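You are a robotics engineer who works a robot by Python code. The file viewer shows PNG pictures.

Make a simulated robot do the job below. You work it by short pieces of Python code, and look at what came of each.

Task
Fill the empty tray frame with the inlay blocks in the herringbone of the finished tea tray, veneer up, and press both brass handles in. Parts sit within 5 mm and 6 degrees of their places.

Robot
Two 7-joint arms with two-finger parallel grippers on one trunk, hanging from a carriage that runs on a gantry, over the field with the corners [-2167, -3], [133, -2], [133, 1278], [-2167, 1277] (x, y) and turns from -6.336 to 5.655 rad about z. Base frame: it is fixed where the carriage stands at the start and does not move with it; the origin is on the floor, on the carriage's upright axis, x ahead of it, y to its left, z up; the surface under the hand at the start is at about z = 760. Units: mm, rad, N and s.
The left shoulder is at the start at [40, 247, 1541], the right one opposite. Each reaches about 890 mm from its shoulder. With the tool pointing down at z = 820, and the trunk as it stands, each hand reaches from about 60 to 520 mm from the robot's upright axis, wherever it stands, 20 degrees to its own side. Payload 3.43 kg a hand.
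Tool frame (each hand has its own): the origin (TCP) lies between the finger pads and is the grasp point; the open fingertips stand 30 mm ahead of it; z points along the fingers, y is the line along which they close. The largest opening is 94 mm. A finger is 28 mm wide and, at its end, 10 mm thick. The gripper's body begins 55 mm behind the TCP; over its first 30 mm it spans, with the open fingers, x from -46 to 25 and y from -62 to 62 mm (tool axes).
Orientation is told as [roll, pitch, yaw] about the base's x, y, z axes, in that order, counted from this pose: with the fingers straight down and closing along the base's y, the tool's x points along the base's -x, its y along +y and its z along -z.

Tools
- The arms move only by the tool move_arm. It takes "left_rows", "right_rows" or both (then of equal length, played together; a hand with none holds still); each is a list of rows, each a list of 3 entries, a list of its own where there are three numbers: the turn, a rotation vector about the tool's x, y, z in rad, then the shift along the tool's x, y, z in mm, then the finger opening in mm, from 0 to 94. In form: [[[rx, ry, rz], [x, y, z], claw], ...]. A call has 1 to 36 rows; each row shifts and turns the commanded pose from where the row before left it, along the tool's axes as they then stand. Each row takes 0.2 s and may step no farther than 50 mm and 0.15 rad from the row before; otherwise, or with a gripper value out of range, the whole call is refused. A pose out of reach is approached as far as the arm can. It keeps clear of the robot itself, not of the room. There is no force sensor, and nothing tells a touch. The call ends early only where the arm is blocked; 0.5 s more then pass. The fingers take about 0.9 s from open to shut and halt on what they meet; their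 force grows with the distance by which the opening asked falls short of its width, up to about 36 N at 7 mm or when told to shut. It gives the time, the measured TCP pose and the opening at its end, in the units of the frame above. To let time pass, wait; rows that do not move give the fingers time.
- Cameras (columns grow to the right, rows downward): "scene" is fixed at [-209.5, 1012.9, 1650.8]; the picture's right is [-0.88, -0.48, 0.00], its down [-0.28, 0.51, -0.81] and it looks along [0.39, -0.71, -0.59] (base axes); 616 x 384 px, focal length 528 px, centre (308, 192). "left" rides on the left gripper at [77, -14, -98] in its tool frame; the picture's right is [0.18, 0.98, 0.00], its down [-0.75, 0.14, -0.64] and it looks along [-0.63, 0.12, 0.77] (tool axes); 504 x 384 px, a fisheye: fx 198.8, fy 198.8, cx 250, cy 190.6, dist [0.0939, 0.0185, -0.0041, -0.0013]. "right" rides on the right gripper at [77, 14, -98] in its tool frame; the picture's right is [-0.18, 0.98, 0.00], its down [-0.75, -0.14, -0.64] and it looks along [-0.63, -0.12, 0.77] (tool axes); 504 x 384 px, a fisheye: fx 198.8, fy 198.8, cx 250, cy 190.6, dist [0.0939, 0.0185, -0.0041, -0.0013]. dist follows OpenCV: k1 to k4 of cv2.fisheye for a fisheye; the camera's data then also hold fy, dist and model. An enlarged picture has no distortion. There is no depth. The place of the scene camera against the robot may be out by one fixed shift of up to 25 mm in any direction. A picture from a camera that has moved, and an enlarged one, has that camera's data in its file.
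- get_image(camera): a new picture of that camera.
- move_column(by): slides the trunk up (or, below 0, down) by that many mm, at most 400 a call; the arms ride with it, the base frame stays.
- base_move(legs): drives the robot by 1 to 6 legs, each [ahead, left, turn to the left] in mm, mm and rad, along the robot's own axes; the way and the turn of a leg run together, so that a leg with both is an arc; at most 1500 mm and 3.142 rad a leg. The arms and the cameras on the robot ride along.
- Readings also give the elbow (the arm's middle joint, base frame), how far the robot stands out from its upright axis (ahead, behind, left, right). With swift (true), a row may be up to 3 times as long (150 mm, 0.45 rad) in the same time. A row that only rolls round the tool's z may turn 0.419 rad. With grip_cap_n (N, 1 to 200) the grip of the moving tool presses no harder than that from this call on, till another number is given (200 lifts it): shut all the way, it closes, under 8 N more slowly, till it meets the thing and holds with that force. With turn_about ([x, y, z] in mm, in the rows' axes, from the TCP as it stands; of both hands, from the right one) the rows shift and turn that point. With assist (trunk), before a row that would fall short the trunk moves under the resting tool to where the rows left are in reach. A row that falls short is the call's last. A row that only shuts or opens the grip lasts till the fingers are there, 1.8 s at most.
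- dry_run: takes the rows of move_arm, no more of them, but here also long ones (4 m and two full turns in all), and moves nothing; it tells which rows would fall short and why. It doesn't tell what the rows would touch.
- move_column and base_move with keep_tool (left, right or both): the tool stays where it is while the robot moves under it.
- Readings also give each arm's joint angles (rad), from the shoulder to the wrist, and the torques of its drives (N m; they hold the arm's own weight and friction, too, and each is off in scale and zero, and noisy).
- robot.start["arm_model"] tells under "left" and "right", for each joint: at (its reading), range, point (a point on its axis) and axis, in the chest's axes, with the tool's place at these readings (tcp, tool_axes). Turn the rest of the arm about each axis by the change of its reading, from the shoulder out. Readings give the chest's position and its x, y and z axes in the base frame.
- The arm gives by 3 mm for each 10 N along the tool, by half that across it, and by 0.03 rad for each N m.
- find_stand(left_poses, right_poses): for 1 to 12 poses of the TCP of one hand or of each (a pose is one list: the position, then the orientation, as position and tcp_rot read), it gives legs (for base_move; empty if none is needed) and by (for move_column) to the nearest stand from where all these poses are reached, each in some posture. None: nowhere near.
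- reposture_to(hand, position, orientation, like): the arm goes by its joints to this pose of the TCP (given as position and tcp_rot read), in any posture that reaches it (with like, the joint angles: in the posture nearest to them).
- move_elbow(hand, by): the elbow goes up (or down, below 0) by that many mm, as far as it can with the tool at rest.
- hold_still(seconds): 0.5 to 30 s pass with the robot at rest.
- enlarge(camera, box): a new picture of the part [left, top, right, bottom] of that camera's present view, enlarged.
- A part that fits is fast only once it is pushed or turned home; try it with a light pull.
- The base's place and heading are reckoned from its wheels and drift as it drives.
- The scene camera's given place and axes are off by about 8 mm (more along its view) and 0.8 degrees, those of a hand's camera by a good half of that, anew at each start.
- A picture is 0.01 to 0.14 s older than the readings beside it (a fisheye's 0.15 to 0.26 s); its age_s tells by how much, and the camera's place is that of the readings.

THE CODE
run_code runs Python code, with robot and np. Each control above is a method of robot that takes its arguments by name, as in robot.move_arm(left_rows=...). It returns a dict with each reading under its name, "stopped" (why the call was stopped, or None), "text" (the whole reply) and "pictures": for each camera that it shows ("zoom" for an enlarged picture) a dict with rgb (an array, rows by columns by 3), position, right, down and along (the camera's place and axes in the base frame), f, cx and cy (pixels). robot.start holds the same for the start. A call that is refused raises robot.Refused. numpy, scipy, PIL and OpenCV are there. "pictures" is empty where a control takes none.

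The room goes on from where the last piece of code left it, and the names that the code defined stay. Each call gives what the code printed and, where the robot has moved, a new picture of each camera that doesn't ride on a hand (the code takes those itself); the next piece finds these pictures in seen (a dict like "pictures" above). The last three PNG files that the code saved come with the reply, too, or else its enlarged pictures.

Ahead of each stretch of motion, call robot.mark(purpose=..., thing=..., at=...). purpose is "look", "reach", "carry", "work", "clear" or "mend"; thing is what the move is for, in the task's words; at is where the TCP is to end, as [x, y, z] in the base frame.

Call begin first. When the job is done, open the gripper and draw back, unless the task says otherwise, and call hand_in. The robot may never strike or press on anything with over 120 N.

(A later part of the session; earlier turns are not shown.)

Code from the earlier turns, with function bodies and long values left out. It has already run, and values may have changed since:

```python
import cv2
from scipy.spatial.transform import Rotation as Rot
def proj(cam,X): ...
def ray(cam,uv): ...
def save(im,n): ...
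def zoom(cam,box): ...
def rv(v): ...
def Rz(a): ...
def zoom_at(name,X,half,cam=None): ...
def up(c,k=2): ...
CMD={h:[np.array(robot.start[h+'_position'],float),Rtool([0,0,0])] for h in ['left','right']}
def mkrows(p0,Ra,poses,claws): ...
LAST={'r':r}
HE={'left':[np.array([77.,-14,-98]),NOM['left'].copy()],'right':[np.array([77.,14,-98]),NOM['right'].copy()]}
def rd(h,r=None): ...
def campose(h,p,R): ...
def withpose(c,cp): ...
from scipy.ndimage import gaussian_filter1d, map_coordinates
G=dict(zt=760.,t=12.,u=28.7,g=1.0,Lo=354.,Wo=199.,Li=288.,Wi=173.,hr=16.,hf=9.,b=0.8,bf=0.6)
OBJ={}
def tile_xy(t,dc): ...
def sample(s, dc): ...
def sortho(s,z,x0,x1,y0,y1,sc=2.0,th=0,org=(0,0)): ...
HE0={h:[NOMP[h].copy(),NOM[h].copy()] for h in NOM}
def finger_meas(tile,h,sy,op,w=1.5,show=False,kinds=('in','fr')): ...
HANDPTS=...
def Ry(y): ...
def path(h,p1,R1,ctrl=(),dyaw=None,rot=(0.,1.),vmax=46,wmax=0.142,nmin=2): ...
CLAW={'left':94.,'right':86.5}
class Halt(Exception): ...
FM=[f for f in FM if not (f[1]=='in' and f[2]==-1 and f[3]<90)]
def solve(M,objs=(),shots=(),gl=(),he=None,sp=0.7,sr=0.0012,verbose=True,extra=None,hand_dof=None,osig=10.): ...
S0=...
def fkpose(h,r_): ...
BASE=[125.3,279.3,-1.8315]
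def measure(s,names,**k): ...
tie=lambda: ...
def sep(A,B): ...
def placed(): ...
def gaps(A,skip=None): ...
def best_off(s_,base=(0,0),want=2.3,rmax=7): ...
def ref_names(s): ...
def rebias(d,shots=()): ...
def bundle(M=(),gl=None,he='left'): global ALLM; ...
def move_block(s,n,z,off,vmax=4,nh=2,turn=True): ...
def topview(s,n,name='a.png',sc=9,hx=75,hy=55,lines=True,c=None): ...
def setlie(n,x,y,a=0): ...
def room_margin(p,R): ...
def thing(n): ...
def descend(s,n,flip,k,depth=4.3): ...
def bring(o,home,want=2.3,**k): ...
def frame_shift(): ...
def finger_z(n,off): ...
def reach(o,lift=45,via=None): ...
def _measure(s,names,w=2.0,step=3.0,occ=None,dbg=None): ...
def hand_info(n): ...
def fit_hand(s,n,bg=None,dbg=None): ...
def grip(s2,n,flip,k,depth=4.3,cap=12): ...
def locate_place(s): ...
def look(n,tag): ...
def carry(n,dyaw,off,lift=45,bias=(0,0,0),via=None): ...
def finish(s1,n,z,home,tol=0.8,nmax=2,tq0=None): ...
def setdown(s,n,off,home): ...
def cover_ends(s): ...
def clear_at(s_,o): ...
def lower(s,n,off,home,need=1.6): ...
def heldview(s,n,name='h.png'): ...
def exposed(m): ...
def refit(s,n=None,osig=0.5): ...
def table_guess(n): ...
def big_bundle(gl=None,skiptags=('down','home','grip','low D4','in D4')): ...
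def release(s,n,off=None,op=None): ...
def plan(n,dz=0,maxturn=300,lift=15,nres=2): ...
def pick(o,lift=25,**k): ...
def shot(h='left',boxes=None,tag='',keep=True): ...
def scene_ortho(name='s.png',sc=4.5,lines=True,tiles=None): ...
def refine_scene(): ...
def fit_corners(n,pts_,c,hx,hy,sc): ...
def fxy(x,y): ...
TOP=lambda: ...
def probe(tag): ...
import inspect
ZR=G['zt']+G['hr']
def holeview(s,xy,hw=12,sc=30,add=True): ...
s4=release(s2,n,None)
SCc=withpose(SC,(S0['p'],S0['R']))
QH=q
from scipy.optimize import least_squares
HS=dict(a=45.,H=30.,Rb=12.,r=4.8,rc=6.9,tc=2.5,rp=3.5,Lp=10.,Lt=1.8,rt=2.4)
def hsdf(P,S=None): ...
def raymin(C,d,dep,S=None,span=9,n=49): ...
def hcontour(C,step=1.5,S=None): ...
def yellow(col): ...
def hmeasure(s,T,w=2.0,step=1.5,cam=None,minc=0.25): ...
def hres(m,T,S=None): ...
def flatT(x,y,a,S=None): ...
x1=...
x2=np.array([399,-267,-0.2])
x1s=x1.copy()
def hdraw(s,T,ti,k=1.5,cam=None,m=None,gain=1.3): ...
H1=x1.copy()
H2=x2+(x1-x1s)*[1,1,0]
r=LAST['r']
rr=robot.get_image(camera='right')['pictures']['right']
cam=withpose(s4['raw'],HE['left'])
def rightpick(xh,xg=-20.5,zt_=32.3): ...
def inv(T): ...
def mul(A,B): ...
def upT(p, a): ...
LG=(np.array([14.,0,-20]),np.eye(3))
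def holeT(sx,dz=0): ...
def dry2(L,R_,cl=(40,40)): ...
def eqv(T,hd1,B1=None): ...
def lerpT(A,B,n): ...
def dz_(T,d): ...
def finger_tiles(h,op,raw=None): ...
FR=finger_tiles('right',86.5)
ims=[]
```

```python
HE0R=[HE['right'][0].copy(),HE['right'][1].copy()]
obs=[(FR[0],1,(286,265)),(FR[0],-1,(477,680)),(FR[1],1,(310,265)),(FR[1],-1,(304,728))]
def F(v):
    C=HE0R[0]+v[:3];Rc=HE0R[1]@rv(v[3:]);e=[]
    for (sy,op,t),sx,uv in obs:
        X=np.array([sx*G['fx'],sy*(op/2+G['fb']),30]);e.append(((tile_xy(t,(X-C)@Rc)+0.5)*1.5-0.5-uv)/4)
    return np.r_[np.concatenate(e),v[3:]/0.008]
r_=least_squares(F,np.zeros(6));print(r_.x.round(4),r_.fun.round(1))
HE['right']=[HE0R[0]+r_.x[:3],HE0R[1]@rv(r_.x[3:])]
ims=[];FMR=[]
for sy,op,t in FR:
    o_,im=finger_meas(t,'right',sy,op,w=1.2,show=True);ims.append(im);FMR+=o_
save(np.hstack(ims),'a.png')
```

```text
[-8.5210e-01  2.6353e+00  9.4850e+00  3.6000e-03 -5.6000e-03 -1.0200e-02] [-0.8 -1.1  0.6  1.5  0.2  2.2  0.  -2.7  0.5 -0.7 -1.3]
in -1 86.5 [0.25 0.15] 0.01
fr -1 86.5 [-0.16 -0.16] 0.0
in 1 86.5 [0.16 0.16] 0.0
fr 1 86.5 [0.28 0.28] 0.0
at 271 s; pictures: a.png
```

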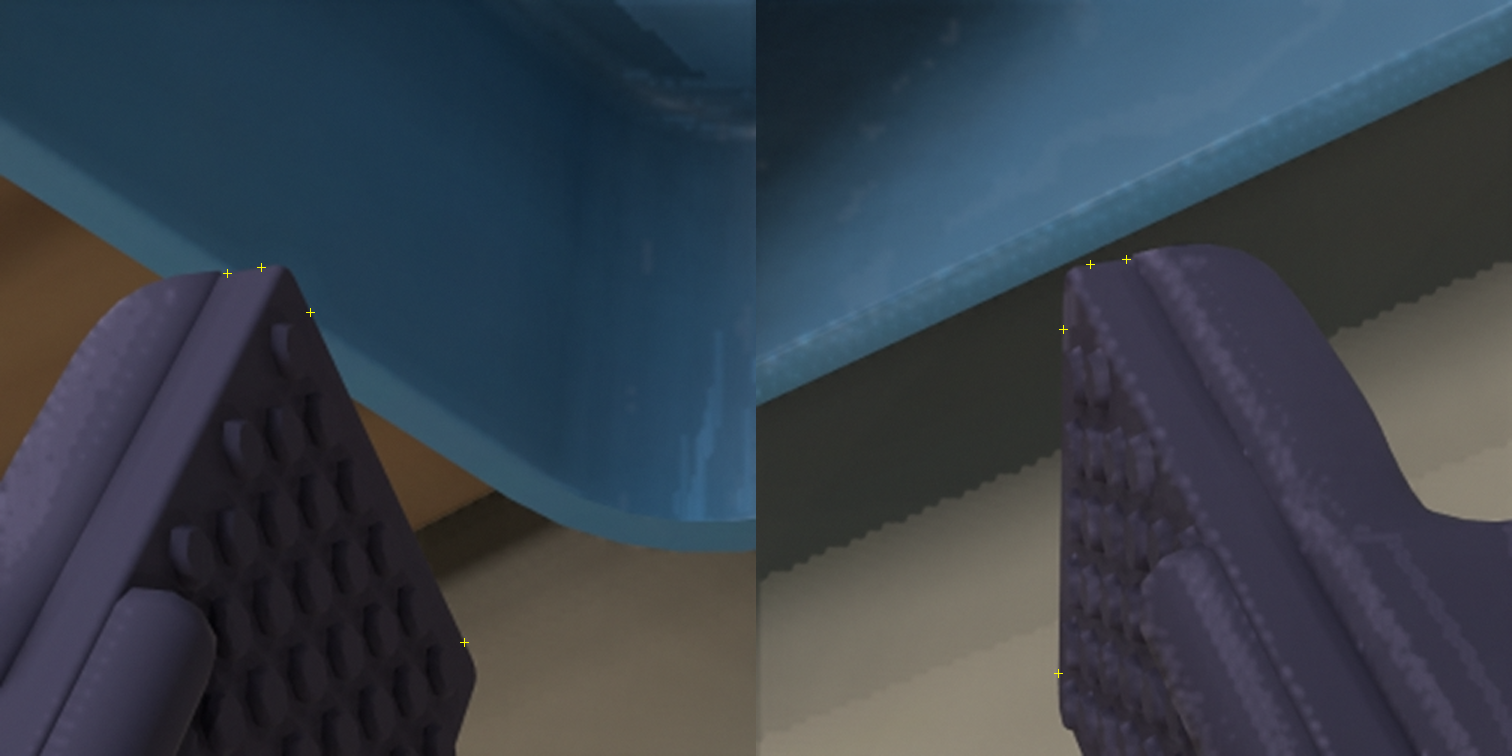

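```python
HE0['right']=HE0R
HP2=HANDPTS.copy();HP2[:8,1]=np.sign(HP2[:8,1])*52;HP2[12:16,1]=np.sign(HP2[12:16,1])*35
def room2(p,R):
    X=HP2@R.T+p;return min((X[:,1]-(-340+0.045*(X[:,0]-400))).min(),((1001-0.045*(X[:,1]+310))-X[:,0]).min())
def run2(L=None,R_=None,cl=None,cr=None,check=True,minroom=15,**kw):
    seq={h:ps for h,ps in (('left',L),('right',R_)) if ps};n=max(len(v) for v in seq.values());rows={};CL={}
    for h,ps in seq.items():
        c=cl if h=='left' else cr;c=CLAW[h] if c is None else c;c=[c]*n if np.isscalar(c) else list(c)+[c[-1]]*(n-len(c))
        ps=seq[h]=ps+[ps[-1]]*(n-len(ps));rm=min(room2(*T) for T in ps)
        if rm<minroom: raise Halt('too near a wall %s: %.0f'%(h,rm))
        rows[h+'_rows']=mkrows(*CMD[h],ps,c);CL[h]=c[-1]
    assert n<=36
    if check:
        d=robot.dry_run(**rows)['text']
        if 'every row' not in d: raise Halt(d)
    r=robot.move_arm(**rows,**kw);LAST['r']=r
    if r['stopped'] or 'short' in r['text']:
        for h in seq: CMD[h]=list(rd(h));CLAW[h]=CL[h]
        print(r['text']);raise Halt(str(r['stopped']))
    for h,ps in seq.items(): CMD[h]=[ps[-1][0].copy(),ps[-1][1].copy()];CLAW[h]=CL[h]
    return r
def brief(r=None):
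    r=r or LAST['r'];print({k:r[k] for k in r if k.startswith(('left_','right_','robot x','chest pos')) or k=='t'})
hd1=-0.63
Rp=eqv(dz_(rightpick(H1),160),hd1);L0=(CMD['left'][0]+[0,0,120],CMD['left'][1])
robot.mark(purpose='reach',thing='first brass handle',at=rightpick(H1)[0].tolist())
R_=path('right',*Rp,dyaw=np.radians(-141));L=path('left',*L0,vmax=22)
print(Rp[0],len(R_),len(L))
r=run2(L,R_,cl=[CLAW['left']]*3+[30],cr=28);brief()
```

```text
[-147.16282044 -122.72491488  951.8629626 ] 18 7
{'t': 274.7, 'left_position': [550.1, -26.0, 944.8], 'left_tcp_rot': [-0.002, 0.0, -2.448], 'left_gripper_width': 30.4, 'left_joint angles': [0.634, 1.744, -1.552, 2.117, -0.686, -0.291, 1.192], 'left_joint torques': [2.52, 14.48, 8.26, -0.18, 0.19, 0.05, 0.0], 'left_elbow': [683.9, 105.4, 1427.9], 'right_position': [-147.9, -122.0, 952.2], 'right_tcp_rot': [0.0, -0.001, 1.89], 'right_gripper_width': 28.3, 'right_joint angles': [0.298, 0.197, -0.653, 1.63, 1.08, -1.951, 2.115], 'right_joint torques': [15.01, -0.15, 1.12, 9.02, -0.22, 0.15, 0.03], 'right_elbow': [-199.3, 198.4, 1096.4], 'robot x, y, heading': [126.2, 279.0, -1.829], 'chest position': [124.7, 280.4, 1406.4]}
at 275 s; pictures: scene
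```

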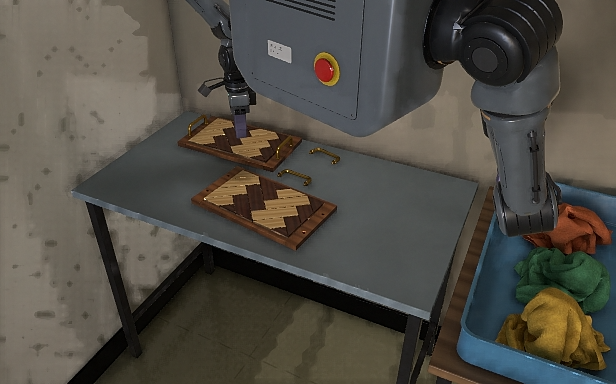

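```python
q=scene_ortho('s.png');QF=q
QW=dict(S0);QW['raw']=q['raw'];QW['tiles']=[]
save(np.vstack([np.hstack([holeview(QW,(x,y),sc=20) for x in(-162,162)]) for y in(45,-45)]),'a.png')
qm=dict(S0);qm['raw']=q['raw'];qm['tiles']=[zoom_at('scene',[x,y,780],34,SCc) for x in(570,680,790) for y in(-140,-240)]
save(np.clip(sortho(qm,G['zt']+21,490,870,-310,-70,3.5)*1.3,0,255).astype(np.uint8),'b.png')
```

```text
at 275 s; pictures: s.png, a.png, b.png
```

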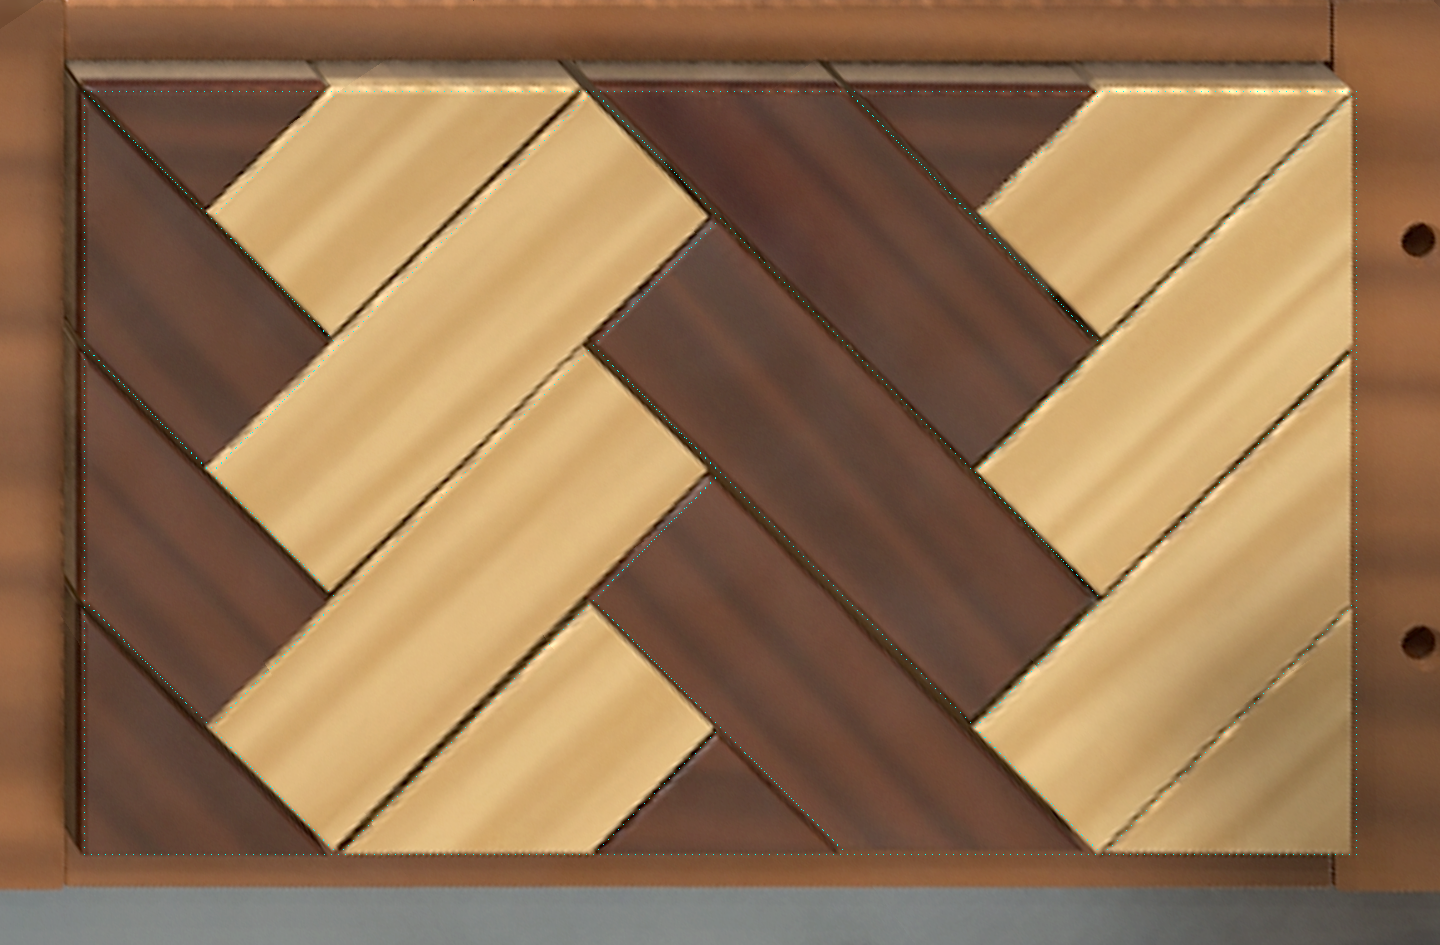

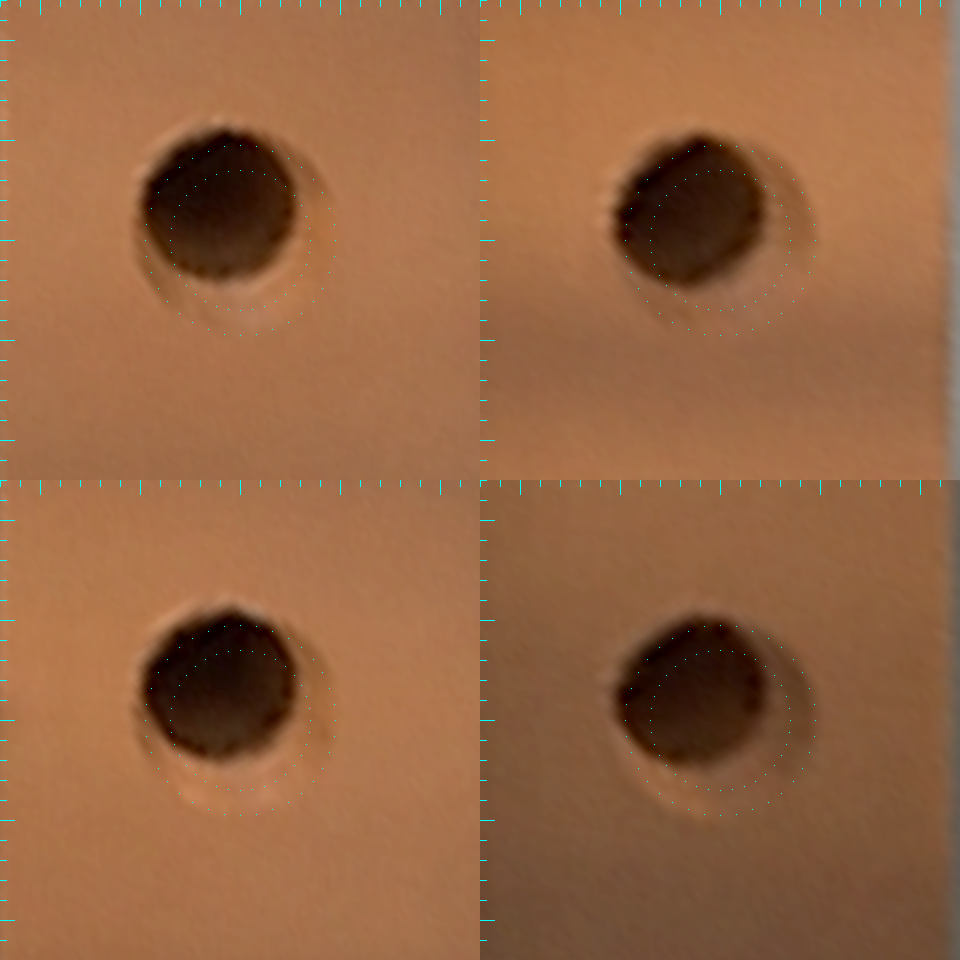

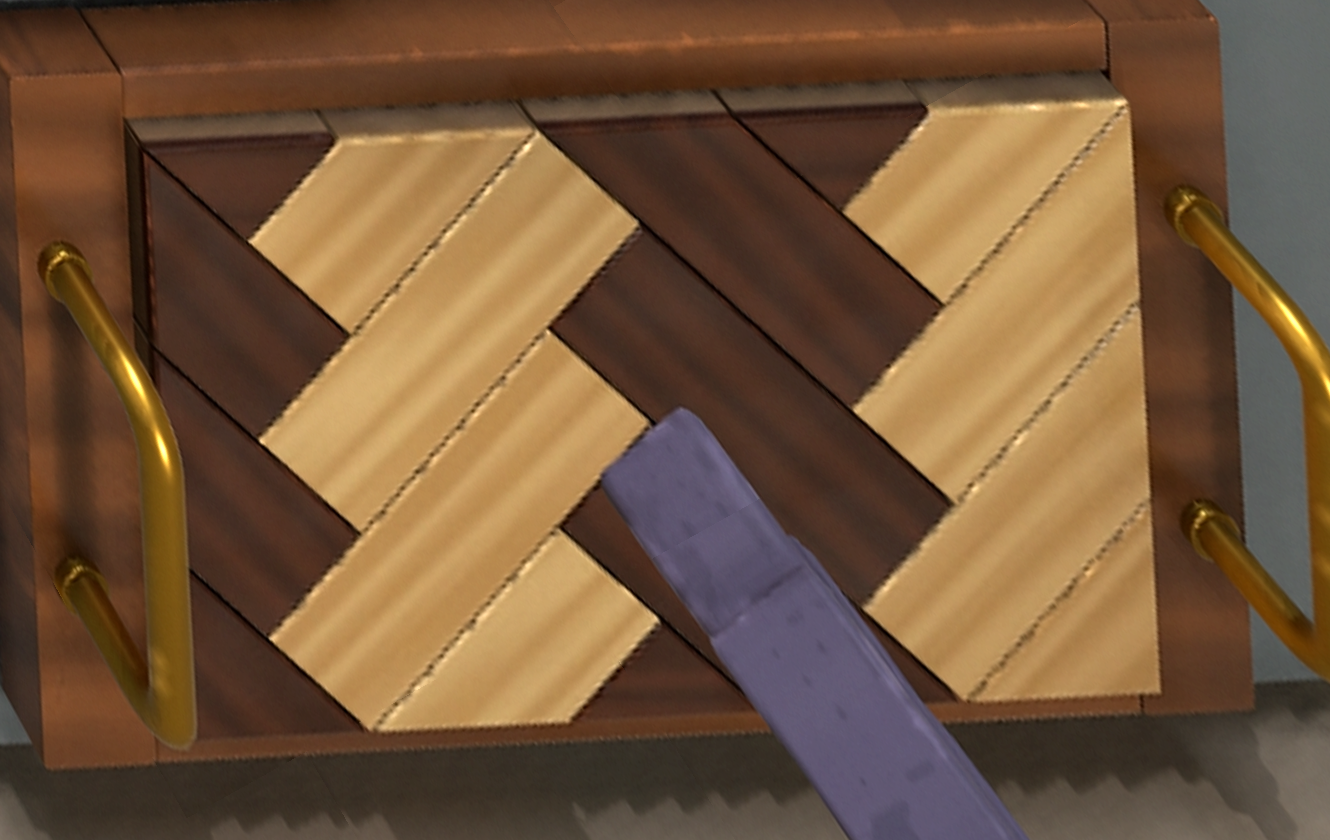

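```python
rb0=LAST['r']
r=robot.base_move(legs=[[0,0,1.08]],keep_tool='left');LAST['r']=r;print(r['text'][:300]);brief();print(r['chest axes'])
```

```text
t: 283.7
left_position: [547.9, -28.3, 945.6]
left_tcp_rot: [-0.001, 0.0, -2.457]
left_gripper_width: 30.4
left_joint angles: [1.131, 0.211, -1.454, 1.107, -1.386, -0.387, 0.707]
left_joint torques: [16.27, -3.2, 11.69, 0.46, 0.12, 0.05, 0.05]
left_elbow: [575.7, 253.0, 1267.0]
right_position: [347.
{'t': 283.7, 'left_position': [547.9, -28.3, 945.6], 'left_tcp_rot': [-0.001, 0.0, -2.457], 'left_gripper_width': 30.4, 'left_joint angles': [1.131, 0.211, -1.454, 1.107, -1.386, -0.387, 0.707], 'left_joint torques': [16.27, -3.2, 11.69, 0.46, 0.12, 0.05, 0.05], 'left_elbow': [575.7, 253.0, 1267.0], 'right_position': [347.1, -151.7, 953.2], 'right_tcp_rot': [0.0, 0.0, 2.965], 'right_gripper_width': 28.3, 'right_joint angles': [0.297, 0.194, -0.649, 1.627, 1.08, -1.946, 2.108], 'right_joint torques': [14.72, 0.05, 1.56, 9.21, -0.1, 0.17, 0.06], 'right_elbow': [41.4, -45.7, 1095.5], 'robot x, y, heading': [125.4, 277.3, -0.763], 'chest position': [124.8, 278.7, 1409.0]}
[[0.7255, -0.6882, 0.0], [0.6882, 0.7255, 0.0001], [-0.0001, -0.0001, 1.0]]
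at 284 s; pictures: scene
```

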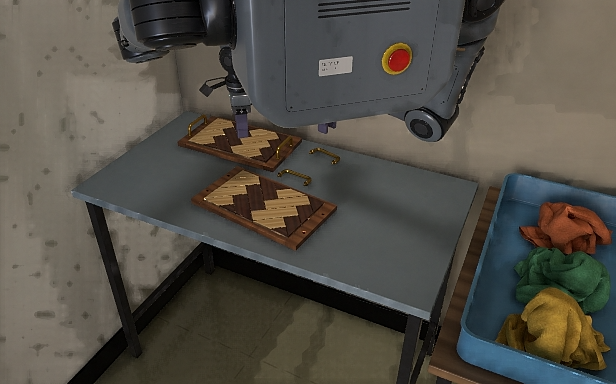

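```python
BASE_OLD=np.array(BASE).copy();print(type(BASE),BASE)
BASE=np.array([124.8,278.7,np.arctan2(-0.6882,0.7255)])
for h in CMD: CMD[h]=list(rd(h))
print([ (fkpose(h,r)[0]-rd(h)[0]).round(1) for h in CMD])
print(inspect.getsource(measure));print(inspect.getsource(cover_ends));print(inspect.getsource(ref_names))
sl=shot('left',boxes=[[x,y,x+110,y+110] for x in (60,165,270) for y in (10,115)],tag='turned L')
sr=shot('right',boxes=[[x,y,x+110,y+110] for x in (60,165,270) for y in (10,115)],tag='turned R')
save(np.hstack([up(sl['raw'],1.5),up(sr['raw'],1.5)]),'a.png')
save(np.hstack([np.clip(sortho(s_,ZR,250,650,-330,170,1.8)*1.4,0,255).astype(np.uint8) for s_ in (sl,sr)]),'b.png')
```

```text
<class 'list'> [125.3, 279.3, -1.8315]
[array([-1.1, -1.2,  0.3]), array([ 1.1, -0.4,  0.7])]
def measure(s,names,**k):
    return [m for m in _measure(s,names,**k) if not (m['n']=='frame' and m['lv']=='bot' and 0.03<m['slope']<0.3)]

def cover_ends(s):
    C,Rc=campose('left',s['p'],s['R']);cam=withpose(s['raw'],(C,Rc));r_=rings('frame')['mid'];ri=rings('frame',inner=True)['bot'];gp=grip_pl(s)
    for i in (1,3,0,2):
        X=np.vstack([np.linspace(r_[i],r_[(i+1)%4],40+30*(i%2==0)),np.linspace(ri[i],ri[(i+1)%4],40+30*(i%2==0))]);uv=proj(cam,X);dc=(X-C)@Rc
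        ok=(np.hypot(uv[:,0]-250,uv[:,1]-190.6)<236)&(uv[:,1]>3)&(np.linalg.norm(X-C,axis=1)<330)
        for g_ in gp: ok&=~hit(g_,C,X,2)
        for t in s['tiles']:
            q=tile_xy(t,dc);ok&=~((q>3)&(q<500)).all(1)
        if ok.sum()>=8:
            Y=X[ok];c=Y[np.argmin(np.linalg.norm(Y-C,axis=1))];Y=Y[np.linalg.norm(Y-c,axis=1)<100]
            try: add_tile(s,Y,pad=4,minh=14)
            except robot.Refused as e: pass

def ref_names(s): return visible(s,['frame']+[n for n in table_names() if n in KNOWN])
at 284 s; pictures: a.png, b.png
```

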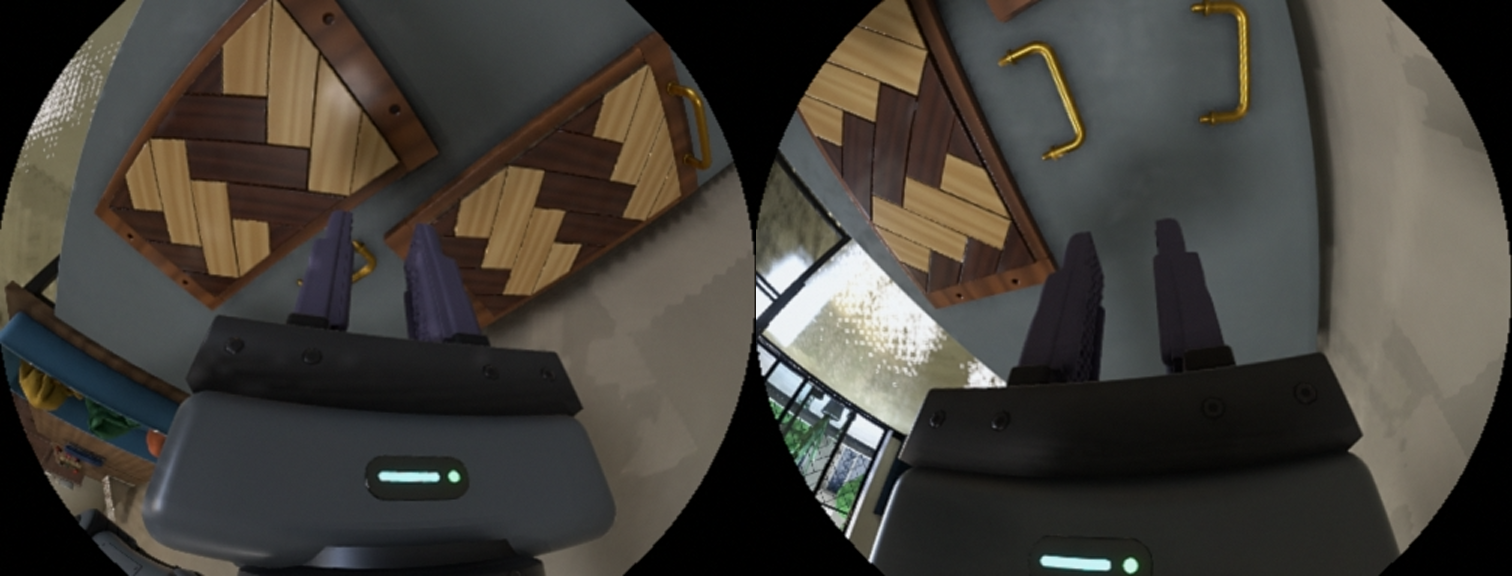

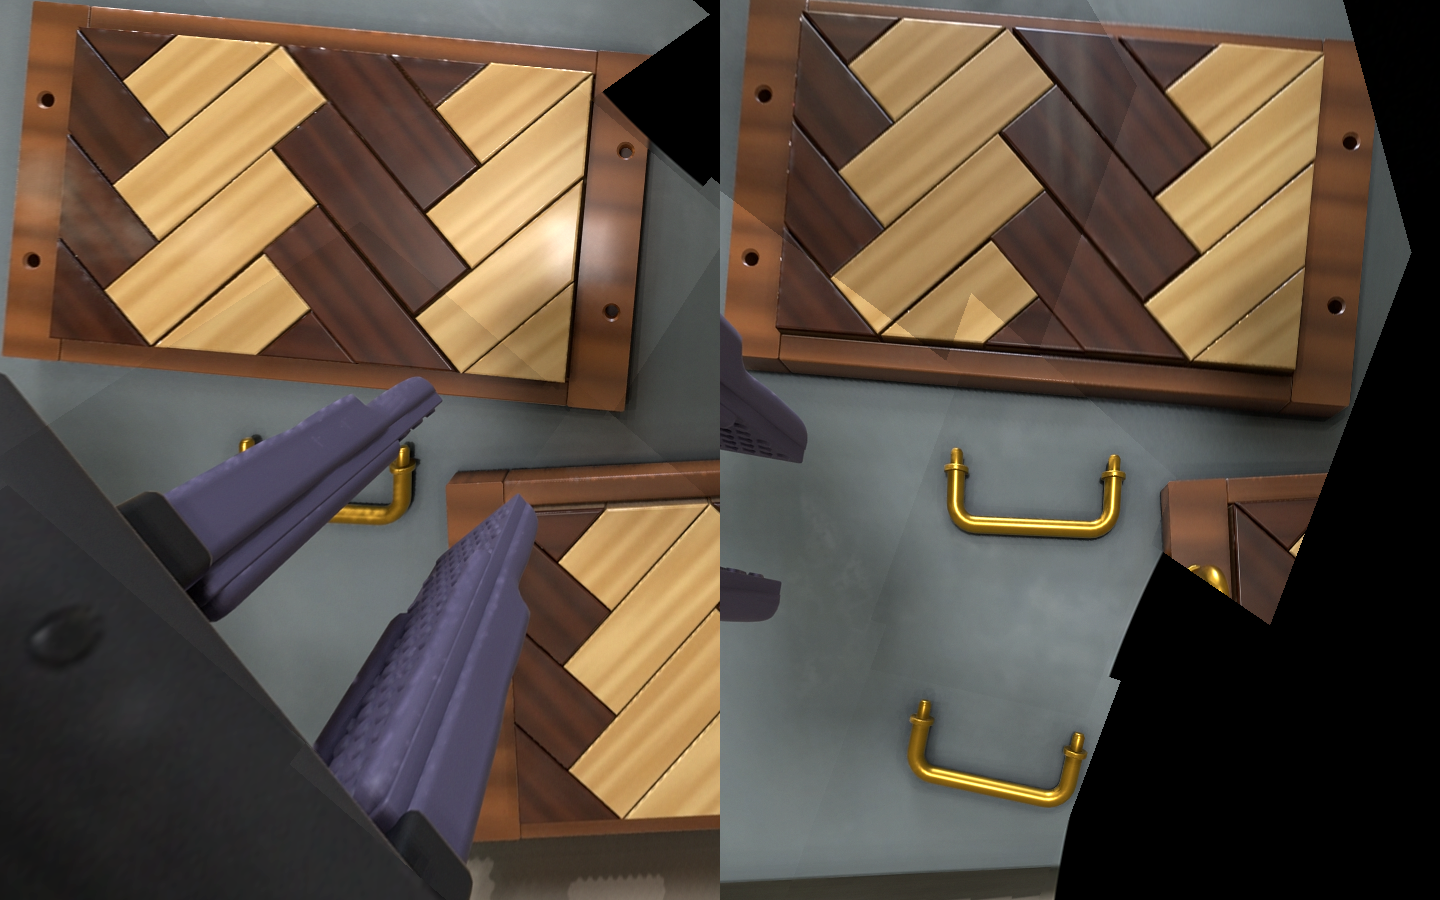

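```python
sl['sp']=5;sl['sr']=0.01
for b in ([0,60,90,170],[90,0,200,70],[190,0,300,70]): sl['tiles'].append(zoom('left',b))
for w in (5,2.5,1.5,1.2):
    M=measure(sl,['frame'],w=w);SD=solve(M,[],[sl],verbose=(w<1.3))
print('left',(sl['p']-sl['p0']).round(2),np.degrees(Rot.from_matrix(sl['R']@sl['R0'].T).as_rotvec()).round(2),np.array([SD[('s',0,j)] for j in range(6)]).round(4))
print([(m['inner'],m['i'],m['lv'],m['e'].round(2).tolist()) for m in M if 'e' in m])
for b in ([0,0,100,100],[60,0,150,80],[140,10,240,115],[270,0,350,95],[90,150,200,220]): sr['tiles'].append(zoom('right',b))
FR2=finger_tiles('right',28.3,sr['raw']);ims=[]
for sy,op,t in FR2:
    o_,im=finger_meas(t,'right',sy,op,w=1.5,show=True);ims.append(im);FMR+=o_
save(np.hstack(ims),'a.png')
```

```text
edges 5 of 5 median |e| 0.068 max 1.93
left [ 2.73  0.23 -0.68] [-0.04  0.42  0.13] [0.2149 0.5527 0.3247 0.0026 0.0011 0.0006]
[(False, 0, 'mid', [0.49, -0.04]), (False, 1, 'mid', [1.93, 1.72]), (False, 2, 'mid', [-0.02, 0.07]), (False, 3, 'top', [-0.04, -0.08]), (True, 1, 'mid', [0.03, 0.06])]
in -1 28.3 [0. 0.] 0.0
fr -1 28.3 [0. 0.] 0.0
in 1 28.3 [0.89 0.41] 0.21
fr 1 28.3 [0.15 0.15] 0.0
at 284 s; pictures: a.png
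```

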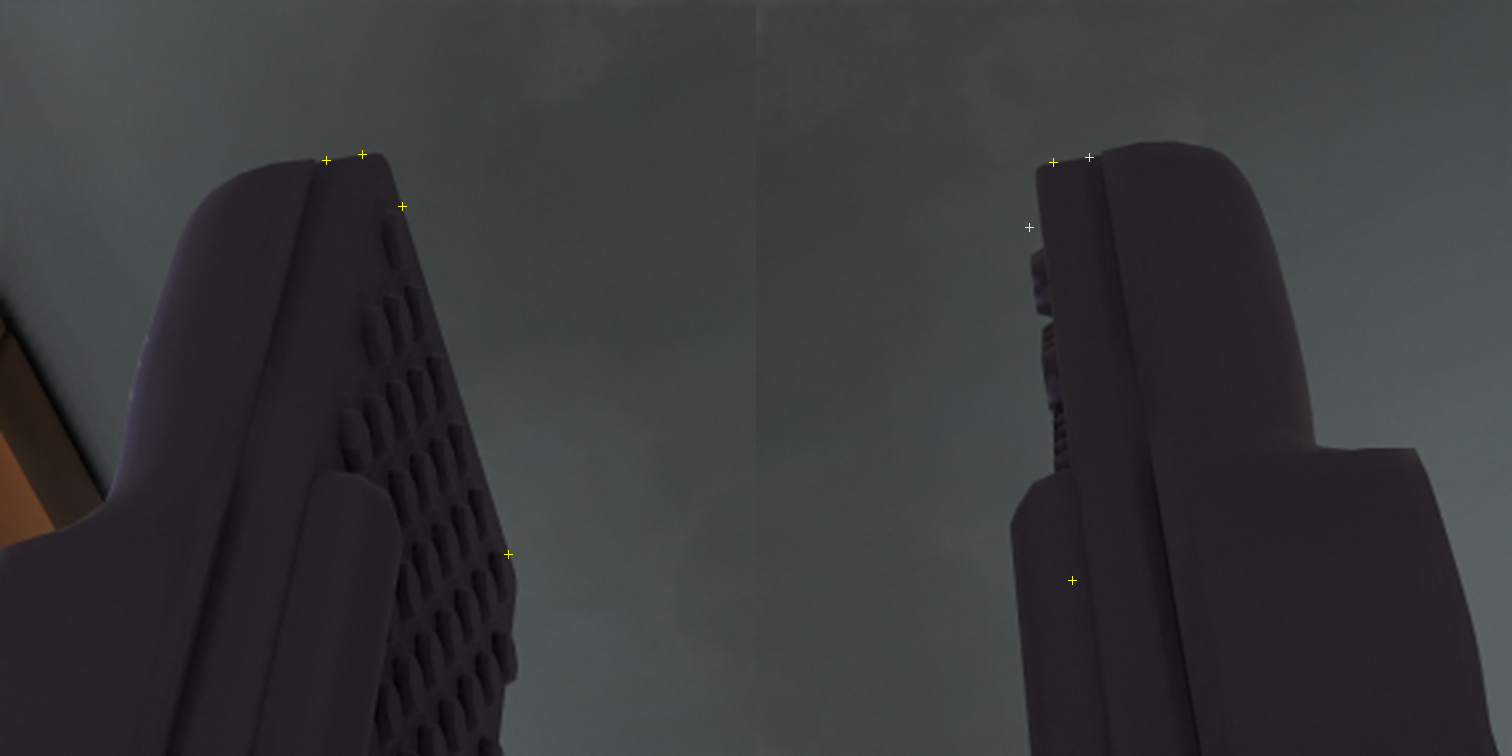

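```python
FMR=[m for m in FMR if not (m[1]=='in' and m[2]==1 and m[3]<40)]
FM+=FMR
sl['sp']=np.array([5,5,1.]);sl['sr']=np.array([0.0012,0.0012,0.01]);sl['p']=sl['p0'].copy();sl['R']=sl['R0'].copy()
for w in (4,2.5,1.5,1.2):
    M=measure(sl,['frame']+placed(),w=w);SD=solve(M,[],[sl],verbose=True)
print('left',(sl['p']-sl['p0']).round(2),np.degrees(Rot.from_matrix(sl['R']@sl['R0'].T).as_rotvec()).round(2),np.array([SD[('s',0,j)] for j in range(6)]).round(4))
print([(m['inner'],m['i'],m['lv'],m['e'].round(2).tolist()) for m in M if 'e' in m and m['n']=='frame'])
topview(sl,'dr','a.png',sc=4,hx=180,hy=105,c=np.zeros(2))
save(np.vstack([np.hstack([holeview(sl,(x,y),sc=16,add=False) for x in(-162,162)]+[holeview(sr,(x,y),sc=16,add=False) for x in(-162,162)]) for y in(45,-45)]),'b.png')
```

```text
edges 38 of 38 median |e| 0.334 max 3.51
edges 37 of 38 median |e| 0.325 max 2.51
edges 37 of 39 median |e| 0.29 max 1.46
edges 39 of 41 median |e| 0.292 max 1.11
left [ 0.58  0.42 -1.34] [-0.05  0.09  0.29] [0.1084 0.1667 0.149  0.0008 0.0006 0.0003]
[(False, 0, 'mid', [0.41, -0.33]), (False, 2, 'mid', [-0.28, -1.11]), (False, 3, 'top', [-0.82, -0.94]), (True, 1, 'mid', [0.25, 0.53])]
at 284 s; pictures: a.png, b.png
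```

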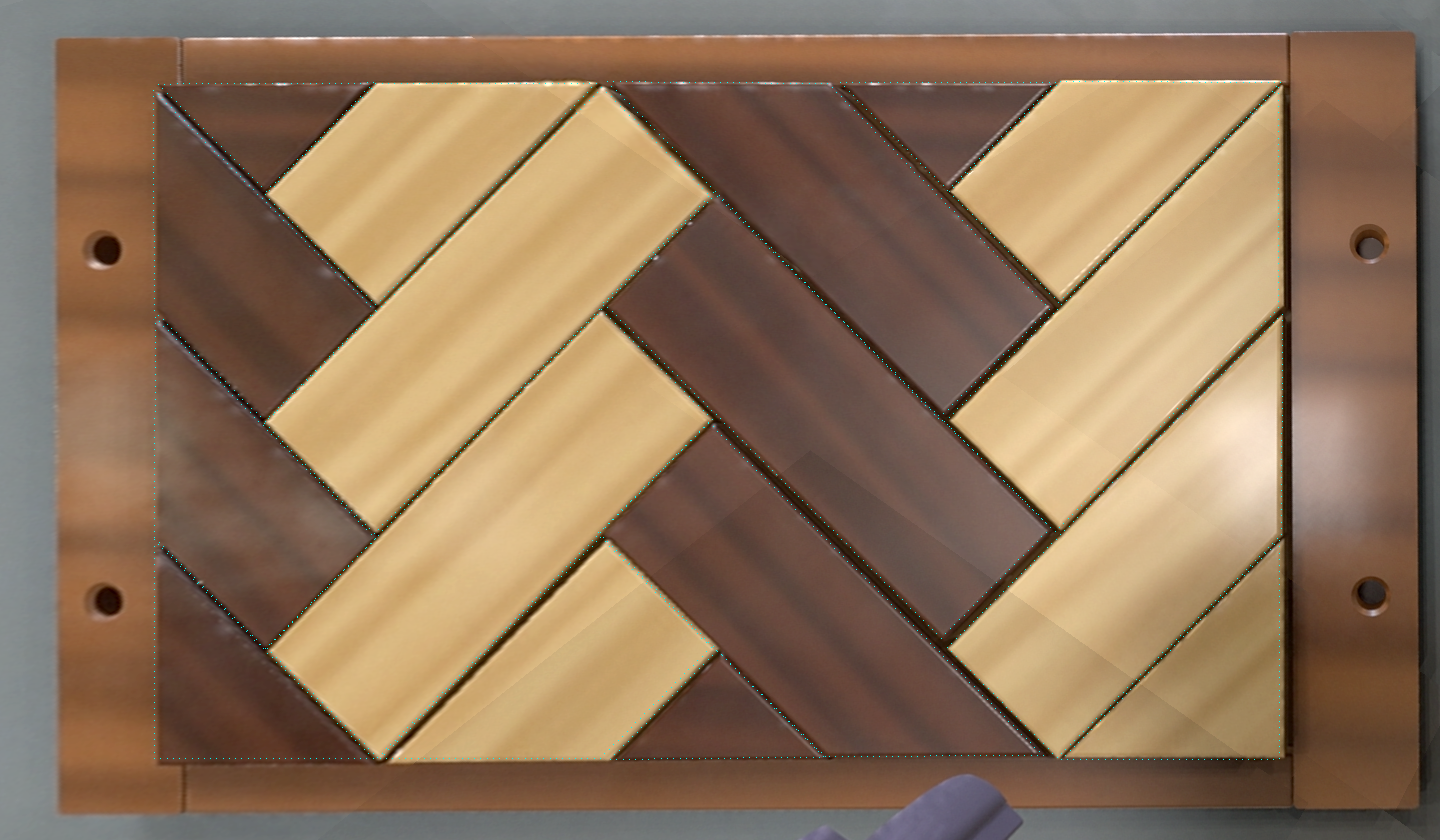

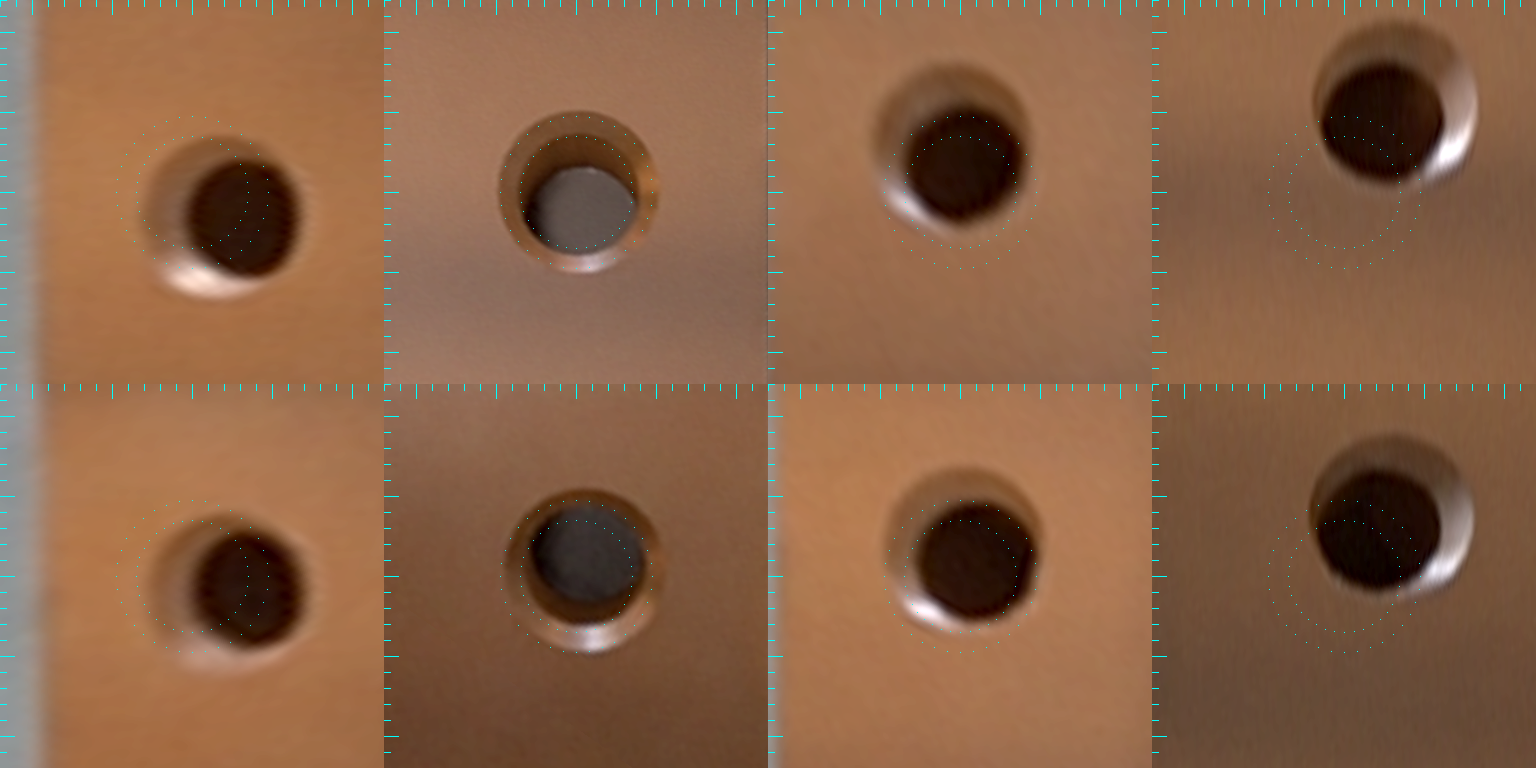

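```python
def hole_meas(s,xy,w=1.0,cam=None,r0=5.05):
    Cw,Rc=cam or campose(s['h'],s['p'],s['R']);c=np.r_[fxy(*xy)[:2],ZR];a=np.radians(np.arange(0,360,7.5));e=np.c_[np.cos(a),np.sin(a),0*a];ss=np.linspace(-w,w,41)
    P=c+(r0+ss[None,:,None])*e[:,None];col,res=sample(s,(P-Cw)@Rc)
    if (res>0).sum()<10: return None
    sig=np.clip(0.9/(np.median(res[res>0])/(2*w)),0.06,0.4)/(ss[1]-ss[0]);g=np.linalg.norm(gaussian_filter1d(np.log(col+12),sig,axis=1,order=1,mode='nearest'),axis=2);j=g.argmax(1);gm=g.max(1)*sig*2.5
    ok=(res>0)&(j>1)&(j<39)&(gm>0.08);X=c+(r0+ss[j])[:,None]*e;d=X-Cw;d/=np.linalg.norm(d,axis=1,keepdims=True)
    return dict(s=s,xy=xy,dc=d[ok]@Rc,g=gm[ok])
def hole_res(m,cam=None,r0=5.05):
    s=m['s'];Cw,Rc=cam or campose(s['h'],s['p'],s['R']);d=m['dc']@Rc.T;X=Cw+d*((ZR-Cw[2])/d[:,2])[:,None]
    return np.linalg.norm(X[:,:2]-fxy(*m['xy'])[:2],axis=1)-r0
# right camera pose in the world from holes and handles alone
pix={(-162,45):(952-768,142),(162,45):(1396-1152,102),(-162,-45):(963-768,550-384),(162,-45):(1392-1152,516-384)}
C0,Rc0=campose('right',sr['p'],sr['R']);rays=[]
for xy,(u,v) in pix.items():
    X=np.r_[fxy(xy[0]+(u-192)/16,xy[1]-(v-192)/16)[:2],ZR];rays.append((np.r_[fxy(*xy)[:2],ZR],((X-C0)/np.linalg.norm(X-C0))@Rc0))
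camv=lambda v:(C0+v[:3],rv(v[3:6])@Rc0)
def F(v):
    C,Rc=camv(v);return np.r_[np.concatenate([np.cross(X-C,Rc@d)/0.2 for X,d in rays]),v[:3]/2,v[3:]/0.02]
v=least_squares(F,np.zeros(6),x_scale=[1,1,1,.01,.01,.01]).x;print(v.round(4))
for w in (3,1.5,1.0):
    mh=[hmeasure(sr,flatT(*xx),w,cam=camv(v)) for xx in (H1,H2)];mo=[hole_meas(sr,xy,min(w,0.8),cam=camv(v)) for xy in pix];mo=[m for m in mo if m]
    def F(u):
        c=camv(u);o=[]
        for m,xx in zip(mh,(H1+u[6:9],H2+u[9:12])): m['cam']=c;o.append(hres(m,flatT(*xx))/0.25)
        return np.r_[np.concatenate(o),np.concatenate([hole_res(m,c)/0.2 for m in mo]),u[:3]/3,u[3:6]/0.02,u[6:9]/[.2,.2,.003],u[9:12]/[.7,.7,.005]]
    r_=least_squares(F,np.r_[v,np.zeros(6)],loss='soft_l1',x_scale=[1,1,1,.01,.01,.01]+[1,1,.01]*2);v=r_.x[:6];print(r_.x.round(4),np.median(np.abs(r_.fun)).round(2),[len(m['dc']) for m in mh+mo])
print(np.sqrt(np.diag(np.linalg.inv(r_.jac.T@r_.jac))).round(4))
camR1=camv(v);print('rot needed in tool axes (deg)',np.degrees(sr['R'].T@v[3:6]).round(2))
```

```text
[-0.1137  1.2232 -0.7477 -0.008   0.0059 -0.0023]
[ 4.6830e-01  3.3330e-01 -1.7596e+00 -4.4000e-03  6.7000e-03 -1.5000e-03
 -1.6180e-01 -2.9270e-01  1.1000e-03 -3.0800e-02  1.3380e-01 -8.0000e-04] 0.29 [277, 268, 48, 48, 48, 48]
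[ 5.2890e-01  3.4800e-01 -1.7455e+00 -4.5000e-03  6.8000e-03 -1.3000e-03
 -1.2830e-01 -2.9220e-01  1.2000e-03  1.4100e-02  1.2250e-01 -7.0000e-04] 0.31 [282, 271, 48, 48, 48, 48]
[ 5.2980e-01  3.4670e-01 -1.7432e+00 -4.5000e-03  6.8000e-03 -1.4000e-03
 -1.3620e-01 -2.7640e-01  7.0000e-04  1.1500e-02  1.2030e-01 -8.0000e-04] 0.28 [279, 271, 48, 48, 48, 48]
[0.2765 0.1033 0.0723 0.0003 0.0005 0.0004 0.1188 0.0478 0.0008 0.1883
 0.0619 0.0009]
rot needed in tool axes (deg) [-0.32 -0.34  0.08]
at 284 s; pictures: none, as the robot has not moved
```

```python
def fres(C,Rc,h='right'):
    out=[]
    for hh,kind,sy,op,rays_ in FM:
        if hh!=h: continue
        y=sy*(op/2+G['fb']);a,b=(np.array([14,y,30.]),np.array([-14,y,30.])) if kind=='in' else (np.array([G['fx'],y,30.]),np.array([G['fx'],y+sy*8,30.]))
        nn=np.cross(a-C,b-C);nn/=np.linalg.norm(nn);out.append(rays_@(Rc.T@nn)*150)
    return np.concatenate(out)
Rc_t=sr['R0'].T@camR1[1]
r_=least_squares(lambda v:np.r_[fres(v[:3],rv(v[3:])@Rc_t)/0.1,v[3:]/[.002,.002,.004]],np.r_[HE['right'][0],0,0,0],x_scale=[1,1,1,.01,.01,.01])
HE['right']=[r_.x[:3],rv(r_.x[3:])@Rc_t];print(r_.x.round(4),(r_.x[:3]-HE0R[0]).round(2),r_.fun.round(1))
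sr['R']=camR1[1]@HE['right'][1].T;sr['p']=camR1[0]-sr['R']@HE['right'][0];print('vision - readings',(sr['p']-sr['p0']).round(2),np.degrees(Rot.from_matrix(sr['R']@sr['R0'].T).as_rotvec()).round(2))
# wall: view on the assumed wall plane from the right hand and from the scene camera
for b in ([330,20,450,140],[330,120,450,240],[380,60,490,200]): sr['tiles'].append(zoom('right',b))
QWl=dict(S0);QWl['raw']=QF['raw'];QWl['tiles']=[zoom_at('scene',[x,-340,790],36,SCc) for x in (200,290,380)]
def wallview(s,dy=0,x0=130,x1=430,z0=730,z1=900,sc=4):
    C,Rc=campose(s['h'],s['p'],s['R']);xs=x1-np.arange((x1-x0)*sc)/sc;zs=z1-np.arange((z1-z0)*sc)/sc;X,Z=np.meshgrid(xs,zs);W_=np.stack([X,-340+dy+0.045*(X-400),Z],-1);dc=(W_-C)@Rc
    uv=(proj(withpose(s['raw'],(C,Rc)),W_)-0.5).astype(np.float32);out=cv2.remap(s['raw']['rgb'],uv[...,0],uv[...,1],cv2.INTER_CUBIC)
    for t in sorted(s['tiles'],key=lambda t:t['f']):
        uv=tile_xy(t,dc).astype(np.float32);H,W=t['rgb'].shape[:2];ok=(uv[...,0]>1)&(uv[...,0]<W-2)&(uv[...,1]>1)&(uv[...,1]<H-2);out[ok]=cv2.remap(t['rgb'],uv[...,0],uv[...,1],cv2.INTER_CUBIC)[ok]
    g=out.astype(float).mean(2);g=(g-cv2.GaussianBlur(g,(0,0),60))*5+128;return np.clip(np.dstack([g]*3),0,255).astype(np.uint8)
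save(np.vstack([wallview(sr),wallview(QWl)]),'a.png')
```

```text
[ 7.69553e+01  1.62642e+01 -8.86881e+01  7.00000e-04  1.00000e-04
  1.10000e-03] [-0.04  2.26  9.31] [-0.7 -0.8 -0.3 -0.2 -0.4 -0.1  1.4  0.6  0.  -0.1  0.3  0.   0.3]
vision - readings [-0.38 -0.01 -1.92] [-0.04  0.01  0.06]
at 284 s; pictures: a.png
```

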